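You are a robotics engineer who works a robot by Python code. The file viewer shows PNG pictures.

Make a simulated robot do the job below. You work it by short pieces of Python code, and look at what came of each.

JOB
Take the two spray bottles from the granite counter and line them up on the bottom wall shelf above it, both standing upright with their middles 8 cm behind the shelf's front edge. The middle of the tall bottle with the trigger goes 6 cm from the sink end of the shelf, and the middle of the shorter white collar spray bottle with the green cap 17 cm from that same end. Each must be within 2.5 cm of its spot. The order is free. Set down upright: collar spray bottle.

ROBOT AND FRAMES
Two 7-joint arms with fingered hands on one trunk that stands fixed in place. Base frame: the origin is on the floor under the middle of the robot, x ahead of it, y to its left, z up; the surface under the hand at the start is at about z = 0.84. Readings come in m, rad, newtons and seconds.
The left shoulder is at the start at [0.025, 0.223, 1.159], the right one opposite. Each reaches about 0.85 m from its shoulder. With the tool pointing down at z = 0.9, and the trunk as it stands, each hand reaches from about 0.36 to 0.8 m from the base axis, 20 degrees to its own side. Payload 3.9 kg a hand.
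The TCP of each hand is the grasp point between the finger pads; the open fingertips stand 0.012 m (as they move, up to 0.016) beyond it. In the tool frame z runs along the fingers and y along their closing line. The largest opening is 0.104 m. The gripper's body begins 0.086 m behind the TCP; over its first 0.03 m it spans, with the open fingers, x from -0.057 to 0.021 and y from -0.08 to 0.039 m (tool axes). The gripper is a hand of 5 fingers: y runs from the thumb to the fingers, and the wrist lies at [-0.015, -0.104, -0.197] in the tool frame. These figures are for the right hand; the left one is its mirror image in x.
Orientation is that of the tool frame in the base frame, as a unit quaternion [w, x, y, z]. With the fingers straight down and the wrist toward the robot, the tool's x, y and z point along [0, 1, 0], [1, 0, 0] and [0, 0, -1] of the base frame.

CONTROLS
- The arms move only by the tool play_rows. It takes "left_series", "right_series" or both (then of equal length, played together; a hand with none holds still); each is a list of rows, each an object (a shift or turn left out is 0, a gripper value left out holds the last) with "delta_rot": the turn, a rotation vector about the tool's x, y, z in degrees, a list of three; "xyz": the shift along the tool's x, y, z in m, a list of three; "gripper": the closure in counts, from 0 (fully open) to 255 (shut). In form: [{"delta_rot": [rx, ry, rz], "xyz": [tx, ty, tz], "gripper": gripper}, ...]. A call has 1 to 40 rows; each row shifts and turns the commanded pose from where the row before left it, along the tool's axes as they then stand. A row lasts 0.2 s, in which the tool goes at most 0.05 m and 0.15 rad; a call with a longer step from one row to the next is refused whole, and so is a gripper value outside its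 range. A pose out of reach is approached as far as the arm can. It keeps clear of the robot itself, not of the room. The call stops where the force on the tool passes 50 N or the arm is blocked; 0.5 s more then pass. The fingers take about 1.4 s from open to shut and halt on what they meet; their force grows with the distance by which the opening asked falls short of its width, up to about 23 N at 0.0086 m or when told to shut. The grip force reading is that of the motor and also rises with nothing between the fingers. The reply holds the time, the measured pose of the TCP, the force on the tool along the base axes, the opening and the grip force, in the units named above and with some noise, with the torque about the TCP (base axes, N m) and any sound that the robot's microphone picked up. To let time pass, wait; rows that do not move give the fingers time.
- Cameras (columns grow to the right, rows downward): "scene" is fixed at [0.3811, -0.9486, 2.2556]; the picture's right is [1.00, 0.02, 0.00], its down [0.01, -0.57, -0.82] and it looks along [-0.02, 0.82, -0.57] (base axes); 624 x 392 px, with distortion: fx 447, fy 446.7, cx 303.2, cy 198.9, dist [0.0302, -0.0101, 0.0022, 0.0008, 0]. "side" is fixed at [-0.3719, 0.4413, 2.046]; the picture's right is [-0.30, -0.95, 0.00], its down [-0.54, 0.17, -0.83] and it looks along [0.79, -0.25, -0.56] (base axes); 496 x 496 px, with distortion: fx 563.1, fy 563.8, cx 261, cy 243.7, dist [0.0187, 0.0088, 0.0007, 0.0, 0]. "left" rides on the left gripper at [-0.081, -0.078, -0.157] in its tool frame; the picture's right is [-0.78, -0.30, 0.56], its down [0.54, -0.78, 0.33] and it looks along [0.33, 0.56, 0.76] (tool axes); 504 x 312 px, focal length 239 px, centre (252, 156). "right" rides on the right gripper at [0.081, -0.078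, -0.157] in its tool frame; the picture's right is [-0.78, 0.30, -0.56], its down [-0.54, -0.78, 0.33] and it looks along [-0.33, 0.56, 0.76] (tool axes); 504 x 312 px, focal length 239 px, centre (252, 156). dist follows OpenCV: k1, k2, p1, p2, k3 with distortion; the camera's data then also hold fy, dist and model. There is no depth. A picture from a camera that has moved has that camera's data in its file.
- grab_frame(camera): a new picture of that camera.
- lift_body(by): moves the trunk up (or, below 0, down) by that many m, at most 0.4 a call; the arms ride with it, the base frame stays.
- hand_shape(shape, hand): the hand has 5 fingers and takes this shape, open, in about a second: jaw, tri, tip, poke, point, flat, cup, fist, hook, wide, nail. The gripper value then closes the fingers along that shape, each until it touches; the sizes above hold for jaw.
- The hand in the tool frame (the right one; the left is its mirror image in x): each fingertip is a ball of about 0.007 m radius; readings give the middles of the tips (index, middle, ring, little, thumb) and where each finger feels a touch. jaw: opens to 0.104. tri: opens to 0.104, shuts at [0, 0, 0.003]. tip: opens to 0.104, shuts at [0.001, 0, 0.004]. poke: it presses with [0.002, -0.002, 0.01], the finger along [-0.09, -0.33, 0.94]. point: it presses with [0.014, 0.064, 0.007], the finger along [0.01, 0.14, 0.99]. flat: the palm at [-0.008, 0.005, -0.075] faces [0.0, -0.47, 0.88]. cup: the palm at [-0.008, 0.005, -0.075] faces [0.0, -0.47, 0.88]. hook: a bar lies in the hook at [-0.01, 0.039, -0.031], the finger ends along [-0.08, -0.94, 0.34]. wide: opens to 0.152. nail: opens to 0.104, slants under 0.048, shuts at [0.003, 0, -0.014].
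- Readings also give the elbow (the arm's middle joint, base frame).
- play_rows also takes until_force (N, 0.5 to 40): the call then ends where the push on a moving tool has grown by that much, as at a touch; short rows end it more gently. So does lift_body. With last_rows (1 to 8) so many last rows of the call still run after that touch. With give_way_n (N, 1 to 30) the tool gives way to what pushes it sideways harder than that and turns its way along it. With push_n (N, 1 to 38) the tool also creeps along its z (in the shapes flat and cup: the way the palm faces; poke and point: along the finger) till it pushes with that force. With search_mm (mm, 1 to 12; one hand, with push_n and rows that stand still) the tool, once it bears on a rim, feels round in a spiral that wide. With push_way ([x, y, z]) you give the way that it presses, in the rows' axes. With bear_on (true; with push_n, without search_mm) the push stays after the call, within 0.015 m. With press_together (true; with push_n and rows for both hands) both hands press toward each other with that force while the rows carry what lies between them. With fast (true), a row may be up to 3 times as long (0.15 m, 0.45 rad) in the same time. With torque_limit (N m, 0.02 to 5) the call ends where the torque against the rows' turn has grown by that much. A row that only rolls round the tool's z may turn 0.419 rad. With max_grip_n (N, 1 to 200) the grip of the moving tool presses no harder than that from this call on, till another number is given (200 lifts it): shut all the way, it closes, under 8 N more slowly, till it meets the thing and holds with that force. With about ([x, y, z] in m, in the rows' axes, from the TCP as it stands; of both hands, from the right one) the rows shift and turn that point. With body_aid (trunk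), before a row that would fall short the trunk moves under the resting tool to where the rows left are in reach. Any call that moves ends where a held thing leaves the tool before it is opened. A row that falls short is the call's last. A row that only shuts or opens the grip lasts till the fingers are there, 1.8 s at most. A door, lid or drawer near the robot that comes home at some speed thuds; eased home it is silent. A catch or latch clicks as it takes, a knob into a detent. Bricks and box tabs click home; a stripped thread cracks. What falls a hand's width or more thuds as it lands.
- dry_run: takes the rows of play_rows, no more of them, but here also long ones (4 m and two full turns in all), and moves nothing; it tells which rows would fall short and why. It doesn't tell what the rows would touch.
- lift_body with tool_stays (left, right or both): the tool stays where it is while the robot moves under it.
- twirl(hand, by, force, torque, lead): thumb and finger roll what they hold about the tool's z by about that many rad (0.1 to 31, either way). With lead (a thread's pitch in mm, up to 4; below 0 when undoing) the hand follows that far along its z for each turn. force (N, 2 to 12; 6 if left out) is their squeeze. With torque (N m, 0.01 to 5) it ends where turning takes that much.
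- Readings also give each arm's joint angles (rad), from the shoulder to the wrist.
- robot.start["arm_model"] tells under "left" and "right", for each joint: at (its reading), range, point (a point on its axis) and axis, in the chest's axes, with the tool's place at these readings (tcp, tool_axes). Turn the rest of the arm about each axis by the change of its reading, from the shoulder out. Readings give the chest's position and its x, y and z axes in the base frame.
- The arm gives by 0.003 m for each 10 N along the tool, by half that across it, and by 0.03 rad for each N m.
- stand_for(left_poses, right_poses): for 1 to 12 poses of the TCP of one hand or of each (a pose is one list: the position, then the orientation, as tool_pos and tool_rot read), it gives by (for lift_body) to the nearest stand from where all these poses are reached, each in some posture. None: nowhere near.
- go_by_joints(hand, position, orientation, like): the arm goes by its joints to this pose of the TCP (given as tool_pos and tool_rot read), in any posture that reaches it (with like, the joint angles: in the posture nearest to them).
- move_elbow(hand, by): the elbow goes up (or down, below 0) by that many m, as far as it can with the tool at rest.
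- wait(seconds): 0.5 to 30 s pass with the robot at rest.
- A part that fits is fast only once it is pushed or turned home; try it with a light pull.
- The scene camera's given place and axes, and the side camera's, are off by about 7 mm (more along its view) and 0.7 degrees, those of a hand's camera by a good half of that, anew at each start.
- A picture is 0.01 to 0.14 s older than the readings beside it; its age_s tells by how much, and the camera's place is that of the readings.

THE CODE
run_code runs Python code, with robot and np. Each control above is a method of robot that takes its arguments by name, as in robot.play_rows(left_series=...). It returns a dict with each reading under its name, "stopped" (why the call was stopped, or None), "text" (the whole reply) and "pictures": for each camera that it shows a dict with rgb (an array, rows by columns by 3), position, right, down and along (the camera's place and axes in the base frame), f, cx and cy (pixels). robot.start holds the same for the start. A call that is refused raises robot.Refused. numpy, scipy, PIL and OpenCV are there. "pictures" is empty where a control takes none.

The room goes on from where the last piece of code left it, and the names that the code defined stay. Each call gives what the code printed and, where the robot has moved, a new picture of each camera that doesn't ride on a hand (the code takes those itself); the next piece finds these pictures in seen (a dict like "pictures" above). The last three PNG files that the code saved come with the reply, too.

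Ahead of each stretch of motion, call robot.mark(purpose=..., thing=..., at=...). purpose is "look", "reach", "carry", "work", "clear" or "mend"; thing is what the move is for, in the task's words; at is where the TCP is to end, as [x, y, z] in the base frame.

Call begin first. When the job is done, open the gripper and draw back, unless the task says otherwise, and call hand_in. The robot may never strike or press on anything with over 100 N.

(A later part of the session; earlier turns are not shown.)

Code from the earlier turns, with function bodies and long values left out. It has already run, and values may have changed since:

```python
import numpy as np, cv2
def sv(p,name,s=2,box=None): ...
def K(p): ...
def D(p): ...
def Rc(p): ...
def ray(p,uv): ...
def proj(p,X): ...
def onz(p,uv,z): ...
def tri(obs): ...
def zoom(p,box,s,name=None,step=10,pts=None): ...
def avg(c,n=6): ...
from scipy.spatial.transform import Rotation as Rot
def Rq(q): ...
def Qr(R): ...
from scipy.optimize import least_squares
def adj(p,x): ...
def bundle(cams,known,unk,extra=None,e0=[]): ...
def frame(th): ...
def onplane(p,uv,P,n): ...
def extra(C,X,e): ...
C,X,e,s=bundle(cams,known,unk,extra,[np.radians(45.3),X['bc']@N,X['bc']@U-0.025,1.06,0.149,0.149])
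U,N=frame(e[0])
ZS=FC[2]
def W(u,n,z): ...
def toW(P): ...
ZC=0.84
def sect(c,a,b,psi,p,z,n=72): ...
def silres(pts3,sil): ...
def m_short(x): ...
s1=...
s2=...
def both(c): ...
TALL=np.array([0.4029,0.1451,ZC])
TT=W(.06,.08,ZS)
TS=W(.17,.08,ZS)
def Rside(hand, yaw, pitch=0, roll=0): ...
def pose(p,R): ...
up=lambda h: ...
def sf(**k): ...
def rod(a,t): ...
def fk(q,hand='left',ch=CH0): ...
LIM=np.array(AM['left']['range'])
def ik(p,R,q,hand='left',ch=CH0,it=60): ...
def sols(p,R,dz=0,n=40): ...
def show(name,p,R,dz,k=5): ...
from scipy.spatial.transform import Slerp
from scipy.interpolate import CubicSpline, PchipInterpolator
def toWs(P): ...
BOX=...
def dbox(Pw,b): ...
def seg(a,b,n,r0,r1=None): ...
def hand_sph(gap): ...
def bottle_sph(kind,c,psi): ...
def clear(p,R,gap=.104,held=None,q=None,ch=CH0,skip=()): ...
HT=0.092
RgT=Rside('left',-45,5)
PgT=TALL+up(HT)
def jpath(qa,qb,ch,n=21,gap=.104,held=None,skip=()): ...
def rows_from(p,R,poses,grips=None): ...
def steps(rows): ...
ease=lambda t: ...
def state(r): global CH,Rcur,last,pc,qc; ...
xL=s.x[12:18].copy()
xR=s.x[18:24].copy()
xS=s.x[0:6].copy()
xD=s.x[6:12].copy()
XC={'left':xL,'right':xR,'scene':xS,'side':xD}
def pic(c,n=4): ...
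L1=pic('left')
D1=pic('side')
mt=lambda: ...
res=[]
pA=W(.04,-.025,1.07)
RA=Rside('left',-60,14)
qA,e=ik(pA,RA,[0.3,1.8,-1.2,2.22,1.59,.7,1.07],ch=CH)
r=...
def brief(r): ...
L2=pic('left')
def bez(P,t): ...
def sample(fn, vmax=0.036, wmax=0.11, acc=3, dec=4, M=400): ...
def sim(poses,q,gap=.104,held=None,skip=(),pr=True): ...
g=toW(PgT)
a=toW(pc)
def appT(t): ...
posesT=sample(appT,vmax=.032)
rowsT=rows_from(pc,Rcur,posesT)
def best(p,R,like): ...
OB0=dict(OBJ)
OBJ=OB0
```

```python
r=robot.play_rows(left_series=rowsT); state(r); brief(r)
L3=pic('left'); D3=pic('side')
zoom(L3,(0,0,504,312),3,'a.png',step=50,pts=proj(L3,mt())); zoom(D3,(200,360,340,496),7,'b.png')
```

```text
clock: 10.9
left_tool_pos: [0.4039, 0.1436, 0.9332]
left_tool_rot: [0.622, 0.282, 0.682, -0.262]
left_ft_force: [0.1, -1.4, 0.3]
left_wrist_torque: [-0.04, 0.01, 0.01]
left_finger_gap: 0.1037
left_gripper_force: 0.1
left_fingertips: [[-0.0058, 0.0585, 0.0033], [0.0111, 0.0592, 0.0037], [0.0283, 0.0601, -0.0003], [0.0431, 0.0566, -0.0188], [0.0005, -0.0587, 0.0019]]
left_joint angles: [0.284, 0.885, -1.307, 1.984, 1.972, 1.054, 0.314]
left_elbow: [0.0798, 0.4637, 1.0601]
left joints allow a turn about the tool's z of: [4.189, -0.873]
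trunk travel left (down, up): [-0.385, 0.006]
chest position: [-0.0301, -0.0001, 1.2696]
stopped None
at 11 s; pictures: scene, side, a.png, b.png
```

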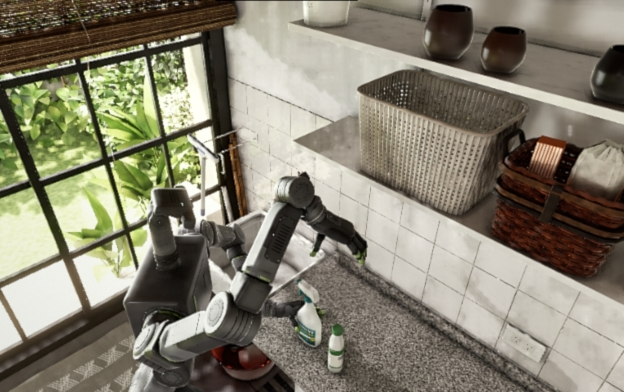

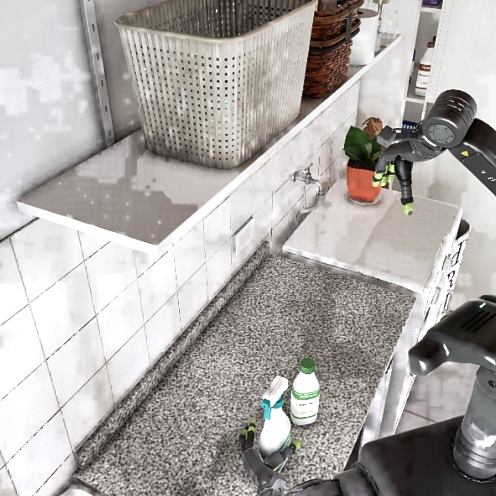

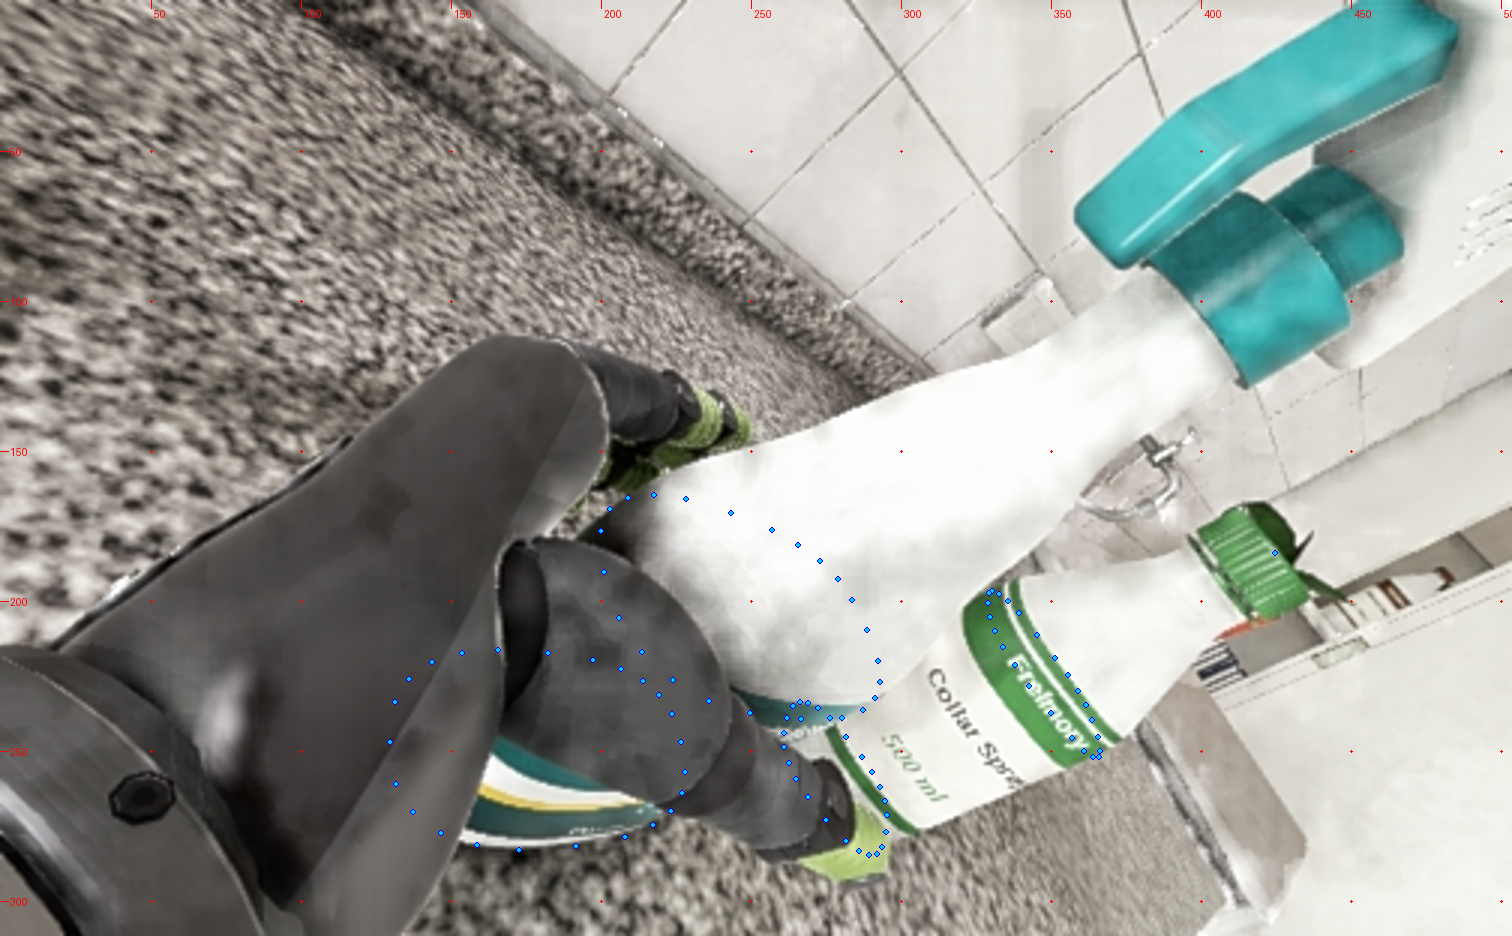

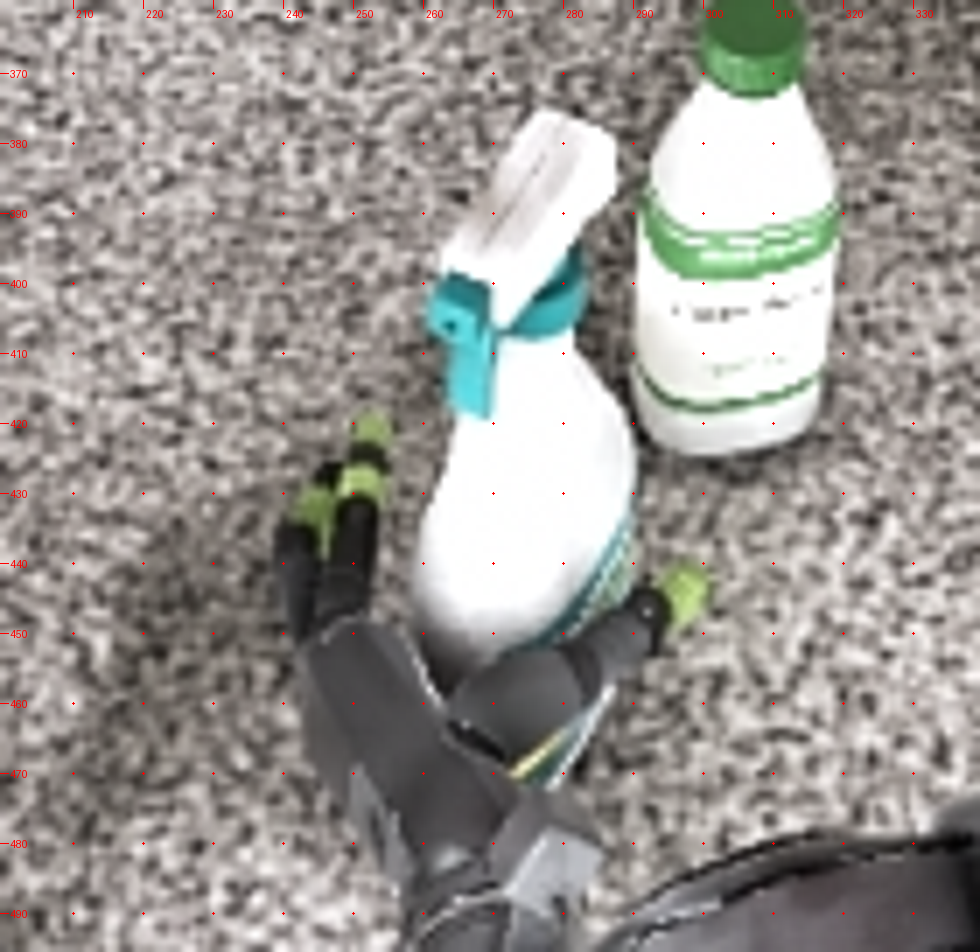

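```python
for nm,a,b in [('base',(175,207),(266,461)),('fat',(205,215),(273.5,458)),('joint',(238,249),(283,454)),('dark',(271,270),(292,448)),('tip',(285,281),(297.3,444))]:
    Xp,e=tri([(L3,np.array(a)),(D3,np.array(b))]); print(nm,Rcur.T@(Xp-pc),e)
print('bottle centre in tool',Rcur.T@(TALL+up(pc[2]-ZC)-pc))
```

```text
base [ 0.0125 -0.0115 -0.0689] [array([2.3, 0.6]), array([-0.4,  0.5])]
fat [-0.0082 -0.028  -0.0697] [array([3.6, 2.8]), array([-0.9,  0.4])]
joint [-0.0018 -0.0405 -0.043 ] [array([0.5, 1.5]), array([-0.3, -0.1])]
dark [-0.0048 -0.0529 -0.0204] [array([0. , 0.5]), array([-0.1, -0. ])]
tip [-0.0021 -0.0586 -0.0021] [array([-0.1, -0.4]), array([0.1, 0.1])]
bottle centre in tool [ 0.0002  0.0003 -0.0018]
at 11 s; pictures: none, as the robot has not moved
```

```python
r=robot.play_rows(left_series=[{'gripper':255}]); state(r); brief(r)
L4=pic('left'); D4=pic('side')
zoom(L4,(0,0,504,312),3,'a.png',step=50,pts=proj(L4,mt())); zoom(D4,(200,360,340,496),7,'b.png',pts=proj(D4,mt()))
```

```text
clock: 13.3
left_tool_pos: [0.4036, 0.1435, 0.9333]
left_tool_rot: [0.621, 0.282, 0.682, -0.262]
left_ft_force: [-0.2, 0.4, -0.1]
left_mean force: [0.0, -0.07, 0.13]
left_wrist_torque: [0.07, -0.07, -0.02]
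left_finger_gap: 0.0491
left_gripper_force: 23.4
left_fingertips: [[-0.0061, 0.0311, 0.0037], [0.0106, 0.0314, 0.0038], [0.0279, 0.0332, 0.0], [0.0416, 0.0312, -0.0114], [-0.0001, -0.0343, 0.0034]]
left_touch: [[-0.0054, 0.0262, 0.004], [0.01, 0.0268, 0.0033], [0.028, 0.0267, 0.0006], [0.0428, 0.0274, -0.012], [0.0007, -0.0293, 0.0023]]
left_joint angles: [0.284, 0.885, -1.307, 1.984, 1.97, 1.054, 0.314]
left_elbow: [0.0779, 0.4628, 1.0591]
left joints allow a turn about the tool's z of: [4.189, -0.873]
trunk travel left (down, up): [-0.385, 0.006]
chest position: [-0.0303, -0.0001, 1.2696]
stopped None
at 13 s; pictures: scene, side, a.png, b.png
```

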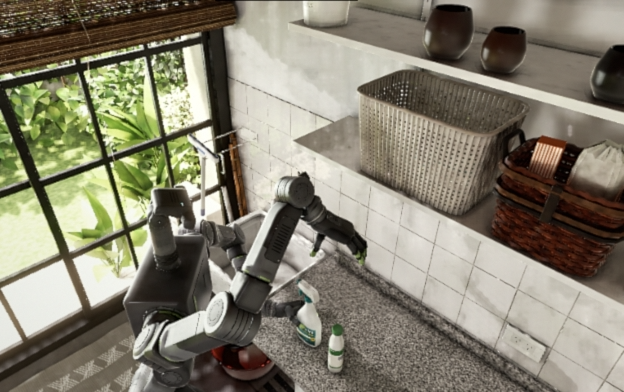

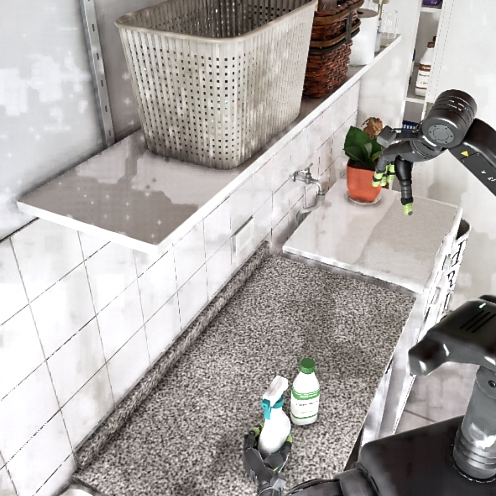

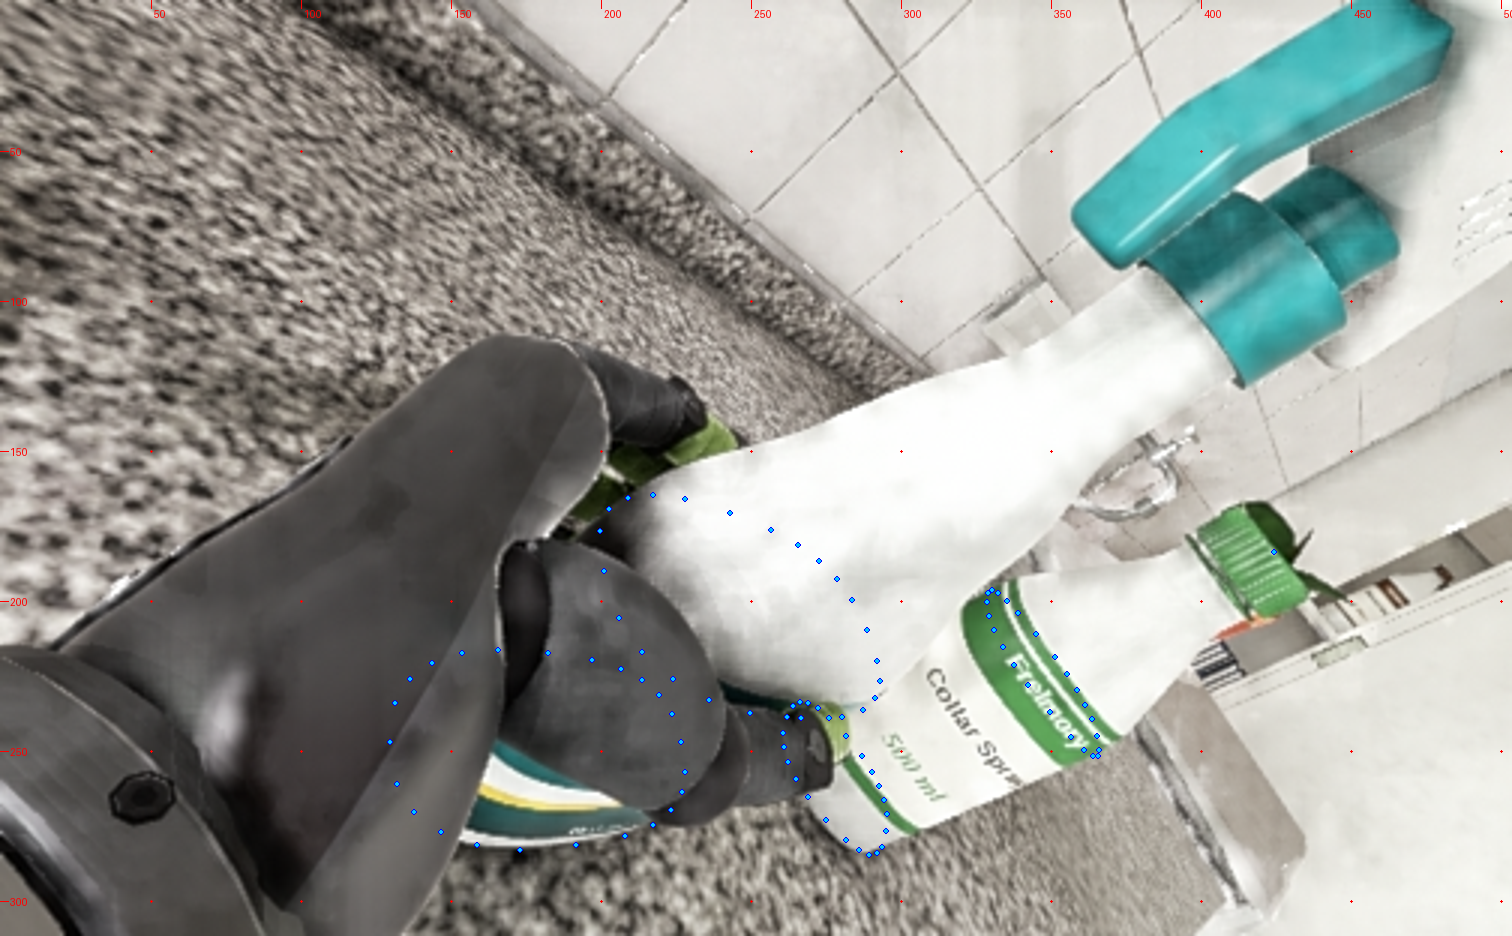

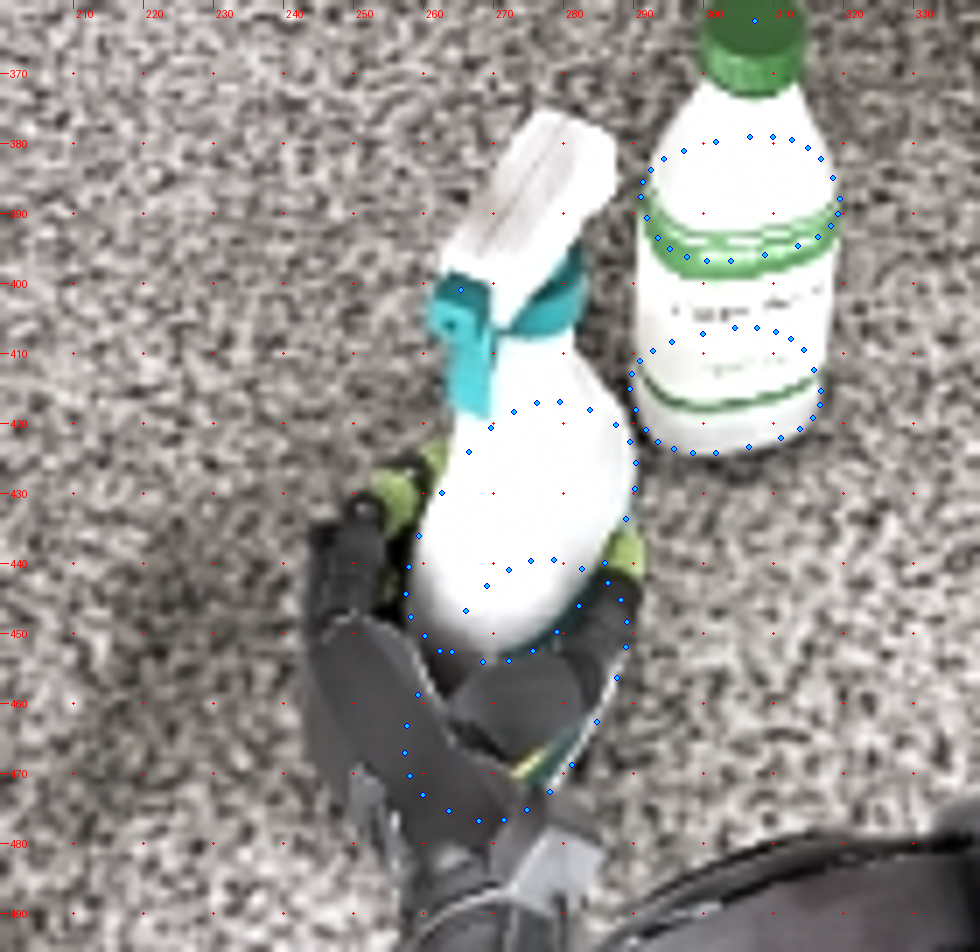

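```python
def to_tool(sph,p,R): return np.c_[(sph[:,:3]-p)@R,sph[:,3]]
pg,Rg=pc.copy(),Rcur.copy()
bT=Rg.T@(TALL+U*0.001-pg)   # base centre in tool
heldT=to_tool(OBJ['tall'],pg,Rg)
# right arm as obstacle
pr_,Rr_=np.array(last['right_tool_pos']),Rq(last['right_tool_rot']); hs=hand_sph(.104); hs[:,0]*=-1
ptsR=fk(np.array(last['right_joint angles']),'right',CH)[2]
OBJ['rightarm']=np.vstack([np.c_[pr_+hs[:,:3]@Rr_.T,hs[:,3]],seg(ptsR[3],ptsR[5],7,.055,.05)])
def Rz(a): return Rot.from_euler('z',a,degrees=True).as_matrix()
def spline(way):
    way=np.array(way,float); d=np.r_[0,np.cumsum(np.linalg.norm(np.diff(way[:,:3],axis=0),axis=1)+1e-3*abs(np.diff(way[:,3])))]; d/=d[-1]
    return PchipInterpolator(d,way)
g=toW(pg); YT=25
ZH=ZS+HT+0.03
wayT=[[*g,0],[g[0]+.002,g[1],g[2]+.05,0],[.225,-.105,1.12,14],[.24,-.10,1.27,32],[.225,-.115,1.42,46],[.16,-.115,1.57,58],[.075,-.105,ZH-.012,67],[.03,-.05,ZH+.003,70]]
def mk(way,Rg):
    sp=spline(way)
    def fn(t):
        w=sp(t); return W(*w[:3]),Rz(w[3])@Rg
    return fn
posesC=sample(mk(wayT,Rg),vmax=.04,acc=4,dec=3); qe=sim(posesC,qc,.052,heldT,('tall',))
rowsC=rows_from(pg,Rg,posesC); print(len(rowsC),steps(rowsC)); print(robot.dry_run(left_series=rowsC)['text'])
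```

```text
[ 0.205 -0.114  0.941] [ 0.29  0.9  -1.3   2.01  1.99  1.05  0.3 ] 0.000 [0.08 0.47 1.06] [(0.007, 'held-counter'), (0.048, 'hand-counter')]
[ 0.206 -0.114  0.956] [ 0.3   0.92 -1.29  2.06  2.03  1.05  0.26] 0.000 [0.08 0.47 1.07] [(0.022, 'held-counter'), (0.058, 'held-short')]
[ 0.207 -0.114  0.979] [ 0.32  0.94 -1.28  2.13  2.09  1.06  0.2 ] 0.000 [0.08 0.48 1.07] [(0.045, 'held-counter'), (0.057, 'held-short')]
[ 0.209 -0.114  1.01 ] [ 0.35  0.96 -1.25  2.22  2.18  1.1   0.1 ] 0.000 [0.08 0.48 1.08] [(0.055, 'held-short'), (0.075, 'held-counter')]
[ 0.214 -0.111  1.048] [ 0.39  0.93 -1.21  2.32  2.3   1.21 -0.04] 0.000 [0.09 0.47 1.08] [(0.052, 'held-short'), (0.108, 'hand-short')]
[ 0.22  -0.107  1.085] [ 0.44  0.86 -1.17  2.4   2.4   1.37 -0.19] 0.000 [0.11 0.46 1.07] [(0.059, 'held-short'), (0.111, 'hand-short')]
[ 0.225 -0.105  1.123] [ 0.51  0.76 -1.13  2.45  2.48  1.53 -0.33] 0.000 [0.14 0.44 1.06] [(0.063, 'held-short'), (0.125, 'hand-short')]
[ 0.23  -0.103  1.161] [ 0.6   0.65 -1.08  2.48  2.53  1.7  -0.47] 0.000 [0.17 0.41 1.05] [(0.078, 'held-short'), (0.147, 'hand-short')]
[ 0.235 -0.101  1.199] [ 0.7   0.52 -1.04  2.48  2.54  1.87 -0.6 ] 0.000 [0.2  0.37 1.05] [(0.101, 'held-short'), (0.153, 'arm-counter')]
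[ 0.239 -0.1    1.237] [ 0.78  0.38 -0.97  2.46  2.51  2.01 -0.76] 0.000 [0.24 0.33 1.06] [(0.13, 'held-short'), (0.149, 'held-shelf')]
[ 0.24  -0.1    1.276] [ 0.74  0.15 -0.81  2.41  2.34  1.99 -1.06] 0.000 [0.24 0.26 1.04] [(0.117, 'held-shelf'), (0.14, 'arm-counter')]
[ 0.238 -0.103  1.314] [ 0.8  -0.02 -0.73  2.37  2.2   2.   -1.26] 0.000 [0.25 0.2  1.05] [(0.093, 'held-shelf'), (0.117, 'held-basket_lo')]
[ 0.235 -0.108  1.351] [ 0.88 -0.17 -0.67  2.31  2.07  2.   -1.41] 0.000 [0.27 0.16 1.08] [(0.082, 'held-shelf'), (0.102, 'held-basket_lo')]
[ 0.23  -0.113  1.389] [ 0.98 -0.28 -0.62  2.24  1.97  2.01 -1.53] 0.000 [0.28 0.12 1.11] [(0.083, 'held-shelf'), (0.098, 'held-basket_lo')]
[ 0.224 -0.115  1.427] [ 1.09 -0.35 -0.56  2.16  1.89  2.01 -1.61] 0.000 [0.29 0.1  1.15] [(0.089, 'held-shelf'), (0.099, 'held-basket_lo')]
[ 0.213 -0.115  1.464] [ 1.21 -0.4  -0.49  2.08  1.84  2.01 -1.68] 0.000 [0.29 0.09 1.18] [(0.081, 'held-shelf'), (0.092, 'held-basket_mid')]
[ 0.199 -0.115  1.499] [ 1.33 -0.4  -0.43  2.02  1.82  2.01 -1.74] 0.005 [0.3  0.09 1.22] [(0.069, 'held-shelf'), (0.089, 'hand-shelf')]
[ 0.181 -0.115  1.533] [ 1.44 -0.4  -0.38  1.96  1.79  2.01 -1.79] 0.008 [0.31 0.09 1.25] [(0.065, 'held-shelf'), (0.084, 'hand-shelf')]
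[ 0.162 -0.115  1.566] [ 1.56 -0.4  -0.32  1.89  1.77  2.01 -1.84] 0.008 [0.31 0.09 1.29] [(0.065, 'held-shelf'), (0.086, 'hand-shelf')]
[ 0.142 -0.114  1.599] [ 1.68 -0.4  -0.26  1.8   1.74  2.01 -1.89] 0.004 [0.3  0.09 1.32] [(0.064, 'held-shelf'), (0.091, 'hand-shelf')]
[ 0.119 -0.112  1.629] [ 1.79 -0.39 -0.21  1.72  1.72  2.   -1.92] 0.000 [0.3  0.09 1.36] [(0.061, 'held-shelf'), (0.099, 'hand-shelf')]
[ 0.092 -0.109  1.657] [ 1.89 -0.35 -0.17  1.66  1.72  1.99 -1.96] 0.000 [0.29 0.11 1.38] [(0.064, 'held-shelf'), (0.107, 'held-upper')]
[ 0.062 -0.097  1.675] [ 1.94 -0.3  -0.13  1.63  1.72  1.96 -1.99] 0.000 [0.29 0.12 1.4 ] [(0.061, 'held-shelf'), (0.086, 'held-upper')]
[ 0.045 -0.074  1.681] [ 1.95 -0.26 -0.09  1.62  1.75  1.93 -2.  ] 0.000 [0.29 0.14 1.41] [(0.049, 'held-shelf'), (0.065, 'held-upper')]
[ 0.035 -0.058  1.683] [ 1.95 -0.22 -0.07  1.62  1.77  1.9  -2.  ] 0.000 [0.3  0.15 1.41] [(0.041, 'held-shelf'), (0.054, 'held-upper')]
[ 0.03  -0.05   1.684] [ 1.94 -0.21 -0.06  1.62  1.79  1.88 -2.  ] 0.000 [0.3  0.15 1.41] [(0.037, 'held-shelf'), (0.049, 'held-upper')]
26 (array([0.008, 0.015, 0.023, 0.031, 0.038, 0.038, 0.038, 0.038, 0.038, 0.038, 0.038, 0.038, 0.038, 0.038, 0.038, 0.038, 0.038, 0.038, 0.038, 0.038, 0.038,
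       0.038, 0.037, 0.029, 0.019, 0.01 ]), array([0.  , 0.  , 0.  , 0.01, 0.06, 0.09, 0.08, 0.08, 0.08, 0.08, 0.07, 0.07, 0.06, 0.06, 0.06, 0.05, 0.05, 0.05, 0.05, 0.05, 0.04, 0.04, 0.04, 0.02, 0.01,
       0.  ]))
left hand would fall short: row 16, 17, 18, 19, 20, 21 (row 16: the arm would meet the robot's body; short by 0.014 m and 0.017 rad; another posture of the arm reaches the last pose; with body_aid the robot looks for a place from which the rows are in reach)
left fingertips at the last pose, as now bent (base frame): [[0.314, 0.342, 1.688], [0.312, 0.342, 1.671], [0.307, 0.34, 1.655], [0.296, 0.333, 1.642], [0.34, 0.282, 1.683]]
at 13 s; pictures: scene, side
```

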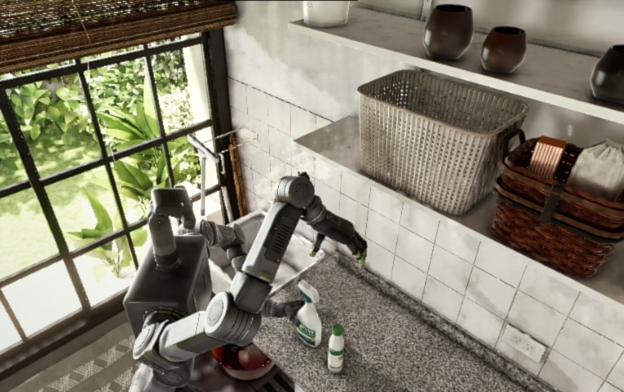

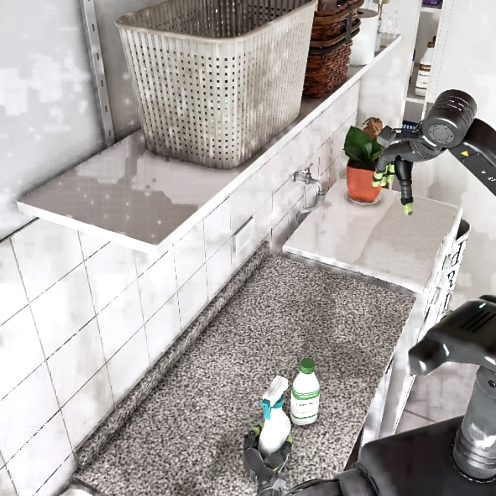

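```python
def evalpath(way,Rg,q,gap,held,skip,**k):
    ps=sample(mk(way,Rg),vmax=.04,acc=4,dec=3,M=150); mm=9;cm=(9,'');em=0;q2=9
    for p,R in ps:
        q,e=ik(p,R,q,ch=CH); mm=min(mm,np.minimum(q-LIM[:,0],LIM[:,1]-q).min()); em=max(em,e)
        if p[2]>1.0: cm=min(cm,clear(p,R,gap,held,q,CH,skip)[0])
    return ps,round(float(mm),2),cm,round(float(em),3),np.round(q,2)
cands={
'a':[[*g,0],[g[0]+.002,g[1],g[2]+.05,0],[.25,-.06,1.12,0],[.30,-.06,1.27,0],[.30,-.085,1.42,3],[.22,-.085,1.57,14],[.11,-.08,ZH-.012,38],[.045,-.03,ZH+.003,62]],
'b':[[*g,0],[g[0]+.002,g[1],g[2]+.05,0],[.24,-.05,1.12,5],[.27,-.04,1.25,10],[.27,-.08,1.42,15],[.2,-.085,1.57,24],[.10,-.08,ZH-.012,45],[.045,-.03,ZH+.003,62]],
'c':[[*g,0],[g[0]+.002,g[1],g[2]+.05,0],[.25,-.07,1.12,5],[.29,-.06,1.25,10],[.28,-.085,1.42,15],[.19,-.085,1.57,22],[.10,-.08,ZH-.012,40],[.045,-.03,ZH+.003,62]],
}
for k,w in cands.items():
    ps,mm,cm,em,qe=evalpath(w,Rg,qc,.052,heldT,('tall',)); print(k,len(ps),mm,cm,em,qe)
    print(robot.dry_run(left_series=rows_from(pg,Rg,ps))['text'].split('\n')[0])
_=sim(sample(mk(cands['b'],Rg),vmax=.04,acc=4,dec=3),qc,.052,heldT,('tall',))
```

```text
a 29 0.0 (0.004, 'arm-shelf') 0.301 [ 1.94 -0.11 -0.08  1.64  2.02  1.97 -1.96]
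left hand would fall short: row 9, 10, 11, 12, 13, 14, 15, 16, 17, 18, 19, 20, 21, 22, 23, 24 (row 9: joint 5 at its end (1 is at the shoulder); short by 0.015 m and 0.0 rad; another posture of the arm reaches the last pose; with body_aid the robot looks for a place from which the rows are in reach)
b 28 0.0 (0.031, 'held-shelf') 0.041 [ 1.94 -0.17 -0.02  1.64  1.96  1.91 -1.99]
left hand would fall short: row 10, 11, 12, 13, 14, 15, 16, 17, 18, 19, 21, 22, 23, 24 (row 10: joint 5 at its end (1 is at the shoulder); short by 0.035 m and 0.017 rad; another posture of the arm reaches the last pose; with body_aid the robot looks for a place from which the rows are in reach)
c 28 0.0 (0.031, 'held-shelf') 0.007 [ 1.94 -0.19  0.    1.64  1.93  1.88 -2.  ]
left hand would fall short: row 20 (row 20: joint 2, 6 at its end (1 is at the shoulder); short by 0.039 m and 0.052 rad; another posture of the arm reaches the last pose; with body_aid the robot looks for a place from which the rows are in reach)
[ 0.205 -0.114  0.941] [ 0.29  0.9  -1.3   2.01  1.99  1.05  0.3 ] 0.000 [0.08 0.47 1.06] [(0.007, 'held-counter'), (0.048, 'hand-counter')]
[ 0.206 -0.114  0.956] [ 0.3   0.92 -1.29  2.06  2.03  1.06  0.26] 0.000 [0.08 0.47 1.07] [(0.022, 'held-counter'), (0.058, 'held-short')]
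[ 0.207 -0.114  0.98 ] [ 0.32  0.94 -1.28  2.13  2.09  1.06  0.19] 0.000 [0.08 0.48 1.07] [(0.045, 'held-counter'), (0.057, 'held-short')]
[ 0.21  -0.109  1.01 ] [ 0.36  0.97 -1.25  2.21  2.19  1.08  0.12] 0.000 [0.08 0.48 1.08] [(0.054, 'held-short'), (0.075, 'held-counter')]
[ 0.218 -0.091  1.043] [ 0.43  1.   -1.2   2.27  2.32  1.08  0.04] 0.000 [0.1  0.49 1.1 ] [(0.052, 'held-short'), (0.105, 'hand-short')]
[ 0.227 -0.07   1.074] [ 0.51  1.01 -1.16  2.29  2.46  1.09 -0.03] 0.000 [0.11 0.49 1.11] [(0.061, 'held-short'), (0.105, 'hand-short')]
[ 0.237 -0.053  1.107] [ 0.59  1.   -1.12  2.31  2.61  1.12 -0.11] 0.000 [0.12 0.49 1.12] [(0.072, 'held-short'), (0.114, 'arm-tap')]
[ 0.246 -0.047  1.144] [ 0.69  0.98 -1.08  2.35  2.75  1.19 -0.2 ] 0.000 [0.14 0.48 1.12] [(0.08, 'held-short'), (0.11, 'arm-tap')]
[ 0.258 -0.043  1.18 ] [ 0.67  0.88 -0.91  2.36  2.86  1.25 -0.38] 0.002 [0.16 0.46 1.1 ] [(0.096, 'held-short'), (0.123, 'arm-tap')]
[ 0.267 -0.041  1.218] [ 0.28  0.25 -0.26  2.37  2.86  1.19 -1.18] 0.041 [0.12 0.3  0.97] [(0.069, 'arm-counter'), (0.12, 'held-short')]
[ 0.27  -0.04   1.256] [ 0.41 -0.25 -0.1   2.37  2.86  1.29 -1.72] 0.014 [0.15 0.14 0.99] [(0.089, 'arm-counter'), (0.108, 'held-shelf')]
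[ 0.27  -0.046  1.294] [ 0.54 -0.27 -0.09  2.38  2.86  1.41 -1.74] 0.000 [0.19 0.13 1.01] [(0.075, 'held-shelf'), (0.1, 'held-basket_lo')]
[ 0.27  -0.057  1.331] [ 0.67 -0.31 -0.12  2.37  2.78  1.54 -1.75] 0.000 [0.22 0.12 1.04] [(0.052, 'held-shelf'), (0.077, 'held-basket_lo')]
[ 0.27  -0.069  1.368] [ 0.8  -0.34 -0.14  2.35  2.7   1.65 -1.76] 0.000 [0.24 0.11 1.07] [(0.048, 'held-shelf'), (0.068, 'held-basket_lo')]
[ 0.27  -0.078  1.405] [ 0.95 -0.37 -0.15  2.3   2.63  1.74 -1.77] 0.000 [0.27 0.1  1.11] [(0.057, 'held-shelf'), (0.072, 'held-basket_lo')]
[ 0.267 -0.081  1.444] [ 1.09 -0.39 -0.14  2.24  2.58  1.81 -1.78] 0.000 [0.29 0.1  1.15] [(0.052, 'held-shelf'), (0.071, 'held-basket_lo')]
[ 0.255 -0.083  1.48 ] [ 1.23 -0.39 -0.11  2.18  2.54  1.89 -1.81] 0.000 [0.3  0.1  1.19] [(0.046, 'held-shelf'), (0.057, 'hand-shelf')]
[ 0.237 -0.084  1.514] [ 1.37 -0.38 -0.08  2.13  2.5   1.96 -1.84] 0.000 [0.31 0.1  1.23] [(0.039, 'hand-shelf'), (0.045, 'held-shelf')]
[ 0.216 -0.085  1.547] [ 1.5  -0.38 -0.04  2.08  2.45  2.01 -1.89] 0.000 [0.31 0.1  1.27] [(0.039, 'hand-shelf'), (0.045, 'held-shelf')]
[ 0.194 -0.085  1.578] [ 1.62 -0.4   0.02  2.01  2.36  2.01 -1.96] 0.001 [0.31 0.09 1.3 ] [(0.043, 'hand-shelf'), (0.044, 'held-shelf')]
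[ 0.17  -0.084  1.609] [ 1.73 -0.4   0.05  1.93  2.27  2.01 -2.  ] 0.001 [0.3  0.1  1.34] [(0.042, 'held-shelf'), (0.052, 'hand-shelf')]
[ 0.144 -0.083  1.637] [ 1.84 -0.39  0.07  1.85  2.17  2.   -2.03] 0.000 [0.3  0.1  1.37] [(0.041, 'held-shelf'), (0.066, 'hand-shelf')]
[ 0.117 -0.082  1.659] [ 1.91 -0.34  0.05  1.78  2.11  2.01 -2.03] 0.000 [0.29 0.11 1.39] [(0.045, 'held-shelf'), (0.081, 'hand-shelf')]
[ 0.093 -0.078  1.672] [ 1.95 -0.3   0.02  1.73  2.05  2.   -2.03] 0.000 [0.29 0.13 1.4 ] [(0.048, 'held-shelf'), (0.078, 'held-upper')]
[ 0.072 -0.063  1.679] [ 1.96 -0.25 -0.    1.69  2.01  1.97 -2.02] 0.000 [0.29 0.14 1.41] [(0.041, 'held-shelf'), (0.062, 'held-upper')]
[ 0.058 -0.047  1.683] [ 1.95 -0.21 -0.01  1.66  1.98  1.94 -2.01] 0.000 [0.3  0.15 1.41] [(0.035, 'held-shelf'), (0.05, 'held-upper')]
[ 0.049 -0.036  1.684] [ 1.95 -0.18 -0.02  1.65  1.97  1.92 -1.99] 0.000 [0.3  0.16 1.41] [(0.033, 'held-shelf'), (0.044, 'held-upper')]
[ 0.045 -0.03   1.684] [ 1.94 -0.17 -0.02  1.64  1.96  1.91 -1.99] 0.000 [0.3  0.17 1.41] [(0.031, 'held-shelf'), (0.043, 'held-upper')]
at 13 s; pictures: scene, side
```

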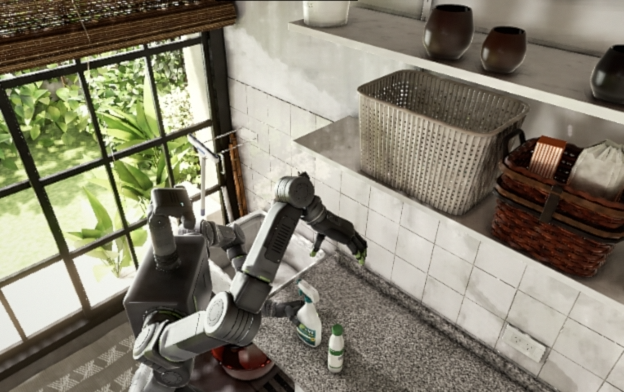

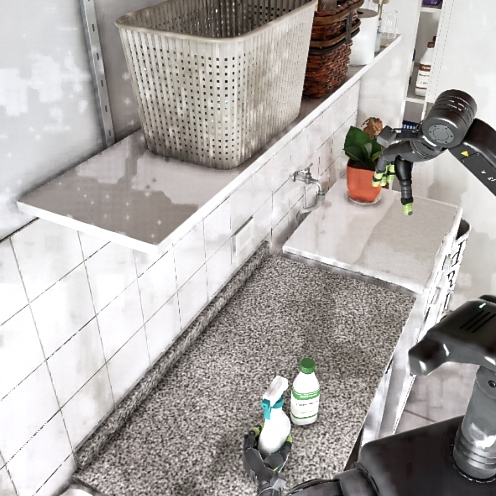

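```python
import time
LO=LIM[:,0]+.22; HI=LIM[:,1]-.22; LO[1]=-.18; HI[3]=2.36
def optimise(qs,Rg,gap,held,skip,pend,Rend,cmin=.04,wt=12.,fix_end=True,it=40,upright=True,extra=None):
    # qs: initial knots incl. start (fixed); the last knot is tied to the pose (pend,Rend)
    qs=np.array(qs); n=len(qs); upv=Rg.T@np.array([0,0,1.]); cache={}
    def knot(q):
        key=q.tobytes()
        if key not in cache:
            p,R,pts,_=fk(q,ch=CH); s_=hand_sph(gap); A=[np.c_[p+s_[:,:3]@R.T,s_[:,3]],np.array(seg(pts[1],pts[3],6,.06)+seg(pts[3],pts[5],7,.055,.05))]
            if held is not None: A.append(np.c_[p+held[:,:3]@R.T,held[:,3]])
            a=np.vstack(A); w=toWs(a[:,:3]); c=[(dbox(w,b)-a[:,3]).min() for b in BOX.values()]
            c+=[(np.linalg.norm(a[:,None,:3]-o[None,:,:3],axis=2)-a[:,None,3]-o[None,:,3]).min() for k,o in OBJ.items() if k not in skip]
            cache[key]=(p,R,np.array(c))
        return cache[key]
    def f(x):
        Q=np.vstack([qs[0],x.reshape(-1,7)]); ks=[knot(q) for q in Q]; P=np.array([k[0] for k in ks]); r=[]
        r+=list((np.diff(Q,axis=0)*.5).ravel())+list((np.diff(Q,2,axis=0)*2).ravel())
        r+=list((np.diff(P,axis=0)*5).ravel())+list((np.diff(P,2,axis=0)*20).ravel())
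        for i in range(1,n):
            r+=list(6*np.maximum(0,LO-Q[i]))+list(6*np.maximum(0,Q[i]-HI))
            if upright: r+=list(wt*(ks[i][1]@upv)[:2])
            if i<n-1: r+=list(60*np.maximum(0,cmin-ks[i][2]))
        r+=list(300*(P[-1]-pend))+list(60*Rot.from_matrix(Rend@ks[-1][1].T).as_rotvec())
        if extra: r+=list(extra(Q,ks))
        return np.array(r)
    s_=least_squares(f,qs[1:].ravel(),max_nfev=it); Q=np.vstack([qs[0],s_.x.reshape(-1,7)])
    for q in Q:
        p,R,c=knot(q); print(np.round(toW(p),3),'yaw %.0f'%np.degrees(np.arctan2(R[1,2],R[0,2])),'tilt %.1f'%np.degrees(np.arccos(min(1,(R@upv)[2]))),np.round(q,2),'%.3f'%c.min())
    return Q
t0=time.time()
psC=sample(mk(cands['c'],Rg),vmax=.04,acc=0,dec=0,M=150)
q=ik(pg+up(.05),Rg,qc,ch=CH)[0]; qs=[q]
for p,R in psC[2::2]:
    q,e=ik(p,R,q,ch=CH); qs.append(q)
RpT=Rz(70)@Rg; PpT=W(.056,.08,ZS)-RpT@bT
Q=optimise(qs,Rg,.052,heldT,('tall',),PpT+up(.028)-RpT[:,2]*[.07,.07,0],RpT,wt=4.); print(time.time()-t0)
```

```text
[ 0.205 -0.114  0.983] yaw -45 tilt 0.0 [ 0.32  0.95 -1.27  2.15  2.1   1.07  0.19] 0.049
[ 0.234 -0.099  1.054] yaw -34 tilt 1.4 [ 0.38  0.79 -1.15  2.26  2.3   1.31 -0.13] 0.039
[ 0.264 -0.087  1.125] yaw -27 tilt 0.9 [ 0.5   0.6  -1.02  2.31  2.46  1.5  -0.42] 0.040
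[ 0.294 -0.08   1.198] yaw -24 tilt 0.4 [ 0.64  0.39 -0.89  2.28  2.56  1.64 -0.68] 0.078
[ 0.321 -0.077  1.271] yaw -23 tilt 0.0 [ 0.8   0.2  -0.76  2.21  2.62  1.73 -0.89] 0.109
[ 0.343 -0.077  1.345] yaw -23 tilt 0.1 [ 0.96  0.03 -0.65  2.1   2.64  1.77 -1.06] 0.059
[ 0.354 -0.079  1.419] yaw -23 tilt 0.8 [ 1.13 -0.1  -0.53  1.97  2.65  1.79 -1.19] 0.056
[ 0.351 -0.082  1.491] yaw -23 tilt 2.2 [ 1.3  -0.18 -0.43  1.86  2.65  1.8  -1.3 ] 0.046
[ 0.332 -0.086  1.559] yaw -23 tilt 4.5 [ 1.47 -0.22 -0.34  1.78  2.66  1.81 -1.4 ] 0.040
[ 0.291 -0.086  1.619] yaw -22 tilt 6.6 [ 1.62 -0.23 -0.23  1.74  2.65  1.84 -1.51] 0.039
[ 0.226 -0.074  1.664] yaw -15 tilt 8.1 [ 1.75 -0.25 -0.13  1.72  2.5   1.87 -1.65] 0.035
[ 0.136 -0.033  1.686] yaw 3 tilt 6.9 [ 1.84 -0.21 -0.06  1.66  2.21  1.84 -1.8 ] 0.037
[0.033 0.015 1.68 ] yaw 25 tilt 0.0 [ 1.89 -0.13  0.    1.57  1.9   1.79 -1.9 ] 0.027
3.9503836631774902
at 13 s; pictures: none, as the robot has not moved
```

```python
from scipy.spatial.transform import RotationSpline
Q=optimise(Q,Rg,.052,heldT,('tall',),PpT+up(.03)-RpT[:,2]*[.07,.07,0],RpT,wt=7.,cmin=.046)
def knots_fn(kn):
    P=np.array([k[0] for k in kn]); Rr=Rot.from_matrix([k[1] for k in kn])
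    d=np.r_[0,np.cumsum(np.linalg.norm(np.diff(P,axis=0),axis=1)+.1*(Rr[:-1].inv()*Rr[1:]).magnitude())]; d/=d[-1]
    sp=PchipInterpolator(d,toWs(P)); rv=PchipInterpolator(d,(Rr*Rr[len(kn)//2].inv()).as_rotvec()); Rm_=Rr[len(kn)//2]
    return lambda t:(W(*sp(t)),(Rot.from_rotvec(rv(t))*Rm_).as_matrix())
kn=[(pg,Rg),(pg+up(.05),Rg)]+[fk(q,ch=CH)[:2] for q in Q[1:]]+[(PpT+up(.02),RpT)]
posesC=sample(knots_fn(kn),vmax=.04,acc=4,dec=4); qe=sim(posesC,qc,.052,heldT,('tall',))
rowsC=rows_from(pg,Rg,posesC); print(len(rowsC),steps(rowsC)); print(robot.dry_run(left_series=rowsC)['text'])
```

```text
[ 0.205 -0.114  0.983] yaw -45 tilt 0.0 [ 0.32  0.95 -1.27  2.15  2.1   1.07  0.19] 0.049
[ 0.228 -0.097  1.053] yaw -34 tilt 0.7 [ 0.37  0.81 -1.15  2.28  2.31  1.32 -0.14] 0.044
[ 0.256 -0.086  1.123] yaw -27 tilt 0.2 [ 0.48  0.62 -1.01  2.33  2.47  1.51 -0.42] 0.046
[ 0.287 -0.079  1.195] yaw -24 tilt 0.0 [ 0.63  0.41 -0.88  2.31  2.57  1.64 -0.68] 0.079
[ 0.316 -0.076  1.268] yaw -23 tilt 0.0 [ 0.79  0.21 -0.76  2.22  2.62  1.72 -0.89] 0.111
[ 0.341 -0.077  1.342] yaw -23 tilt 0.0 [ 0.95  0.04 -0.65  2.11  2.64  1.77 -1.06] 0.060
[ 0.355 -0.08   1.417] yaw -23 tilt 0.3 [ 1.13 -0.11 -0.53  1.97  2.65  1.79 -1.2 ] 0.058
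[ 0.356 -0.085  1.49 ] yaw -24 tilt 1.2 [ 1.31 -0.2  -0.43  1.85  2.66  1.81 -1.3 ] 0.048
[ 0.338 -0.09   1.56 ] yaw -24 tilt 2.4 [ 1.5  -0.24 -0.32  1.75  2.67  1.83 -1.39] 0.044
[ 0.299 -0.089  1.623] yaw -23 tilt 3.4 [ 1.67 -0.26 -0.21  1.67  2.65  1.87 -1.51] 0.046
[ 0.233 -0.078  1.669] yaw -15 tilt 4.5 [ 1.81 -0.27 -0.1   1.63  2.49  1.91 -1.67] 0.041
[ 0.139 -0.038  1.691] yaw 2 tilt 4.1 [ 1.89 -0.23 -0.04  1.6   2.2   1.87 -1.81] 0.041
[0.033 0.015 1.682] yaw 25 tilt 0.0 [ 1.89 -0.13  0.01  1.56  1.89  1.78 -1.9 ] 0.029
[ 0.205 -0.114  0.941] [ 0.29  0.9  -1.3   2.01  1.99  1.05  0.3 ] 0.000 [0.08 0.47 1.06] [(0.007, 'held-counter'), (0.048, 'hand-counter')]
[ 0.205 -0.114  0.957] [ 0.3   0.92 -1.29  2.06  2.03  1.06  0.26] 0.000 [0.08 0.47 1.07] [(0.022, 'held-counter'), (0.059, 'held-short')]
[ 0.205 -0.114  0.98 ] [ 0.32  0.95 -1.28  2.13  2.09  1.07  0.2 ] 0.000 [0.08 0.48 1.08] [(0.046, 'held-counter'), (0.058, 'held-short')]
[ 0.21 -0.11  1.01] [ 0.34  0.94 -1.25  2.22  2.18  1.13  0.09] 0.000 [0.08 0.48 1.08] [(0.054, 'held-short'), (0.075, 'held-counter')]
[ 0.221 -0.102  1.037] [ 0.38  0.86 -1.21  2.26  2.27  1.27 -0.05] 0.000 [0.1  0.46 1.06] [(0.046, 'held-short'), (0.096, 'hand-short')]
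[ 0.235 -0.094  1.071] [ 0.44  0.78 -1.16  2.3   2.37  1.4  -0.19] 0.000 [0.12 0.44 1.05] [(0.047, 'held-short'), (0.089, 'hand-short')]
[ 0.249 -0.088  1.107] [ 0.52  0.69 -1.11  2.32  2.45  1.51 -0.31] 0.000 [0.15 0.42 1.05] [(0.045, 'held-short'), (0.095, 'hand-short')]
[ 0.264 -0.083  1.142] [ 0.61  0.61 -1.07  2.33  2.53  1.6  -0.42] 0.000 [0.18 0.4  1.05] [(0.05, 'held-short'), (0.113, 'hand-short')]
[ 0.279 -0.08   1.178] [ 0.7   0.53 -1.02  2.32  2.6   1.68 -0.52] 0.000 [0.2  0.37 1.05] [(0.067, 'held-short'), (0.137, 'hand-short')]
[ 0.295 -0.078  1.214] [ 0.79  0.45 -0.98  2.29  2.66  1.74 -0.6 ] 0.000 [0.23 0.35 1.07] [(0.093, 'held-short'), (0.156, 'hand-short')]
[ 0.309 -0.077  1.249] [ 0.89  0.38 -0.94  2.25  2.72  1.8  -0.67] 0.000 [0.26 0.33 1.08] [(0.123, 'held-short'), (0.127, 'held-shelf')]
[ 0.323 -0.076  1.286] [ 0.98  0.31 -0.9   2.2   2.77  1.84 -0.72] 0.000 [0.28 0.31 1.11] [(0.096, 'held-shelf'), (0.121, 'held-basket_lo')]
[ 0.335 -0.077  1.323] [ 1.08  0.25 -0.86  2.14  2.82  1.87 -0.78] 0.000 [0.3  0.29 1.13] [(0.07, 'held-shelf'), (0.095, 'held-basket_lo')]
[ 0.345 -0.078  1.36 ] [ 1.17  0.2  -0.82  2.07  2.86  1.89 -0.82] 0.000 [0.31 0.27 1.16] [(0.055, 'held-shelf'), (0.075, 'held-basket_lo')]
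[ 0.354 -0.079  1.398] [ 1.23  0.12 -0.75  2.    2.86  1.89 -0.91] 0.000 [0.32 0.25 1.18] [(0.056, 'held-shelf'), (0.071, 'held-basket_lo')]
[ 0.356 -0.082  1.436] [ 1.3   0.05 -0.67  1.94  2.86  1.89 -1.  ] 0.000 [0.33 0.23 1.2 ] [(0.055, 'held-shelf'), (0.074, 'held-basket_lo')]
[ 0.356 -0.084  1.475] [ 1.38 -0.   -0.61  1.88  2.86  1.89 -1.07] 0.000 [0.33 0.21 1.22] [(0.049, 'held-shelf'), (0.063, 'hand-shelf')]
[ 0.353 -0.087  1.514] [ 1.46 -0.05 -0.55  1.81  2.86  1.89 -1.13] 0.000 [0.33 0.2  1.25] [(0.044, 'hand-rightarm'), (0.044, 'hand-shelf')]
[ 0.342 -0.09   1.551] [ 1.54 -0.08 -0.48  1.76  2.86  1.9  -1.2 ] 0.000 [0.33 0.19 1.28] [(0.043, 'hand-rightarm'), (0.044, 'hand-shelf')]
[ 0.326 -0.09   1.586] [ 1.62 -0.1  -0.42  1.71  2.86  1.91 -1.27] 0.000 [0.33 0.18 1.3 ] [(0.044, 'hand-shelf'), (0.049, 'held-shelf')]
[ 0.304 -0.089  1.618] [ 1.7  -0.1  -0.37  1.67  2.86  1.93 -1.32] 0.000 [0.33 0.18 1.33] [(0.046, 'held-shelf'), (0.05, 'hand-shelf')]
[ 0.276 -0.086  1.644] [ 1.78 -0.08 -0.35  1.65  2.86  1.97 -1.36] 0.000 [0.32 0.19 1.36] [(0.045, 'held-shelf'), (0.051, 'hand-basket_mid')]
[ 0.243 -0.08   1.665] [ 1.84 -0.06 -0.33  1.64  2.81  2.01 -1.42] 0.000 [0.32 0.2  1.38] [(0.044, 'held-basket_mid'), (0.046, 'held-basket_hi')]
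[ 0.208 -0.07   1.677] [ 1.86 -0.15 -0.19  1.63  2.57  1.98 -1.61] 0.000 [0.31 0.17 1.38] [(0.032, 'held-basket_hi'), (0.033, 'held-basket_mid')]
[ 0.177 -0.056  1.686] [ 1.89 -0.1  -0.21  1.61  2.51  2.01 -1.63] 0.000 [0.31 0.18 1.39] [(0.025, 'held-basket_hi'), (0.032, 'held-basket_mid')]
[ 0.148 -0.042  1.69 ] [ 1.91 -0.08 -0.21  1.6   2.42  2.   -1.68] 0.000 [0.31 0.19 1.4 ] [(0.039, 'held-basket_hi'), (0.042, 'held-shelf')]
[ 0.118 -0.03   1.69 ] [ 1.91 -0.05 -0.21  1.6   2.34  2.01 -1.72] 0.000 [0.31 0.2  1.4 ] [(0.039, 'held-shelf'), (0.039, 'held-upper')]
[ 0.089 -0.021  1.689] [ 1.92 -0.03 -0.2   1.6   2.24  2.   -1.77] 0.000 [0.31 0.21 1.4 ] [(0.037, 'held-shelf'), (0.037, 'held-upper')]
[ 0.061 -0.011  1.687] [ 1.93  0.01 -0.21  1.59  2.17  2.01 -1.8 ] 0.000 [0.31 0.22 1.4 ] [(0.035, 'held-shelf'), (0.038, 'held-upper')]
[0.034 0.009 1.683] [ 1.92  0.07 -0.22  1.56  2.13  2.   -1.81] 0.000 [0.31 0.24 1.4 ] [(0.03, 'held-shelf'), (0.042, 'held-upper')]
[0.038 0.039 1.679] [ 1.88  0.09 -0.2   1.53  2.16  1.94 -1.76] 0.000 [0.31 0.25 1.39] [(0.025, 'held-shelf'), (0.047, 'held-upper')]
[0.046 0.06  1.675] [ 1.86  0.1  -0.18  1.49  2.18  1.89 -1.71] 0.000 [0.32 0.25 1.38] [(0.022, 'held-shelf'), (0.05, 'held-upper')]
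[0.053 0.074 1.673] [ 1.85  0.1  -0.17  1.46  2.19  1.86 -1.67] 0.000 [0.32 0.25 1.38] [(0.02, 'held-shelf'), (0.052, 'held-upper')]
[0.057 0.08  1.672] [ 1.84  0.1  -0.17  1.44  2.19  1.84 -1.66] 0.000 [0.32 0.25 1.38] [(0.019, 'held-shelf'), (0.053, 'held-upper')]
34 (array([0.008, 0.016, 0.023, 0.031, 0.031, 0.038, 0.039, 0.039, 0.039, 0.039, 0.039, 0.039, 0.039, 0.039, 0.039, 0.039, 0.039, 0.039, 0.039, 0.039, 0.039,
       0.039, 0.039, 0.039, 0.035, 0.033, 0.032, 0.03 , 0.03 , 0.033, 0.03 , 0.023, 0.016, 0.008]), array([0.  , 0.  , 0.  , 0.05, 0.11, 0.09, 0.06, 0.04, 0.03, 0.02, 0.01, 0.  , 0.  , 0.  , 0.01, 0.01, 0.01, 0.01, 0.01, 0.01, 0.02, 0.04, 0.07, 0.1 , 0.11,
       0.11, 0.11, 0.11, 0.11, 0.1 , 0.01, 0.  , 0.  , 0.  ]))
every row is in reach
left fingertips at the last pose, as now bent (base frame): [[0.425, 0.415, 1.677], [0.423, 0.416, 1.66], [0.418, 0.414, 1.643], [0.406, 0.407, 1.631], [0.451, 0.356, 1.672]]
at 13 s; pictures: scene, side
```

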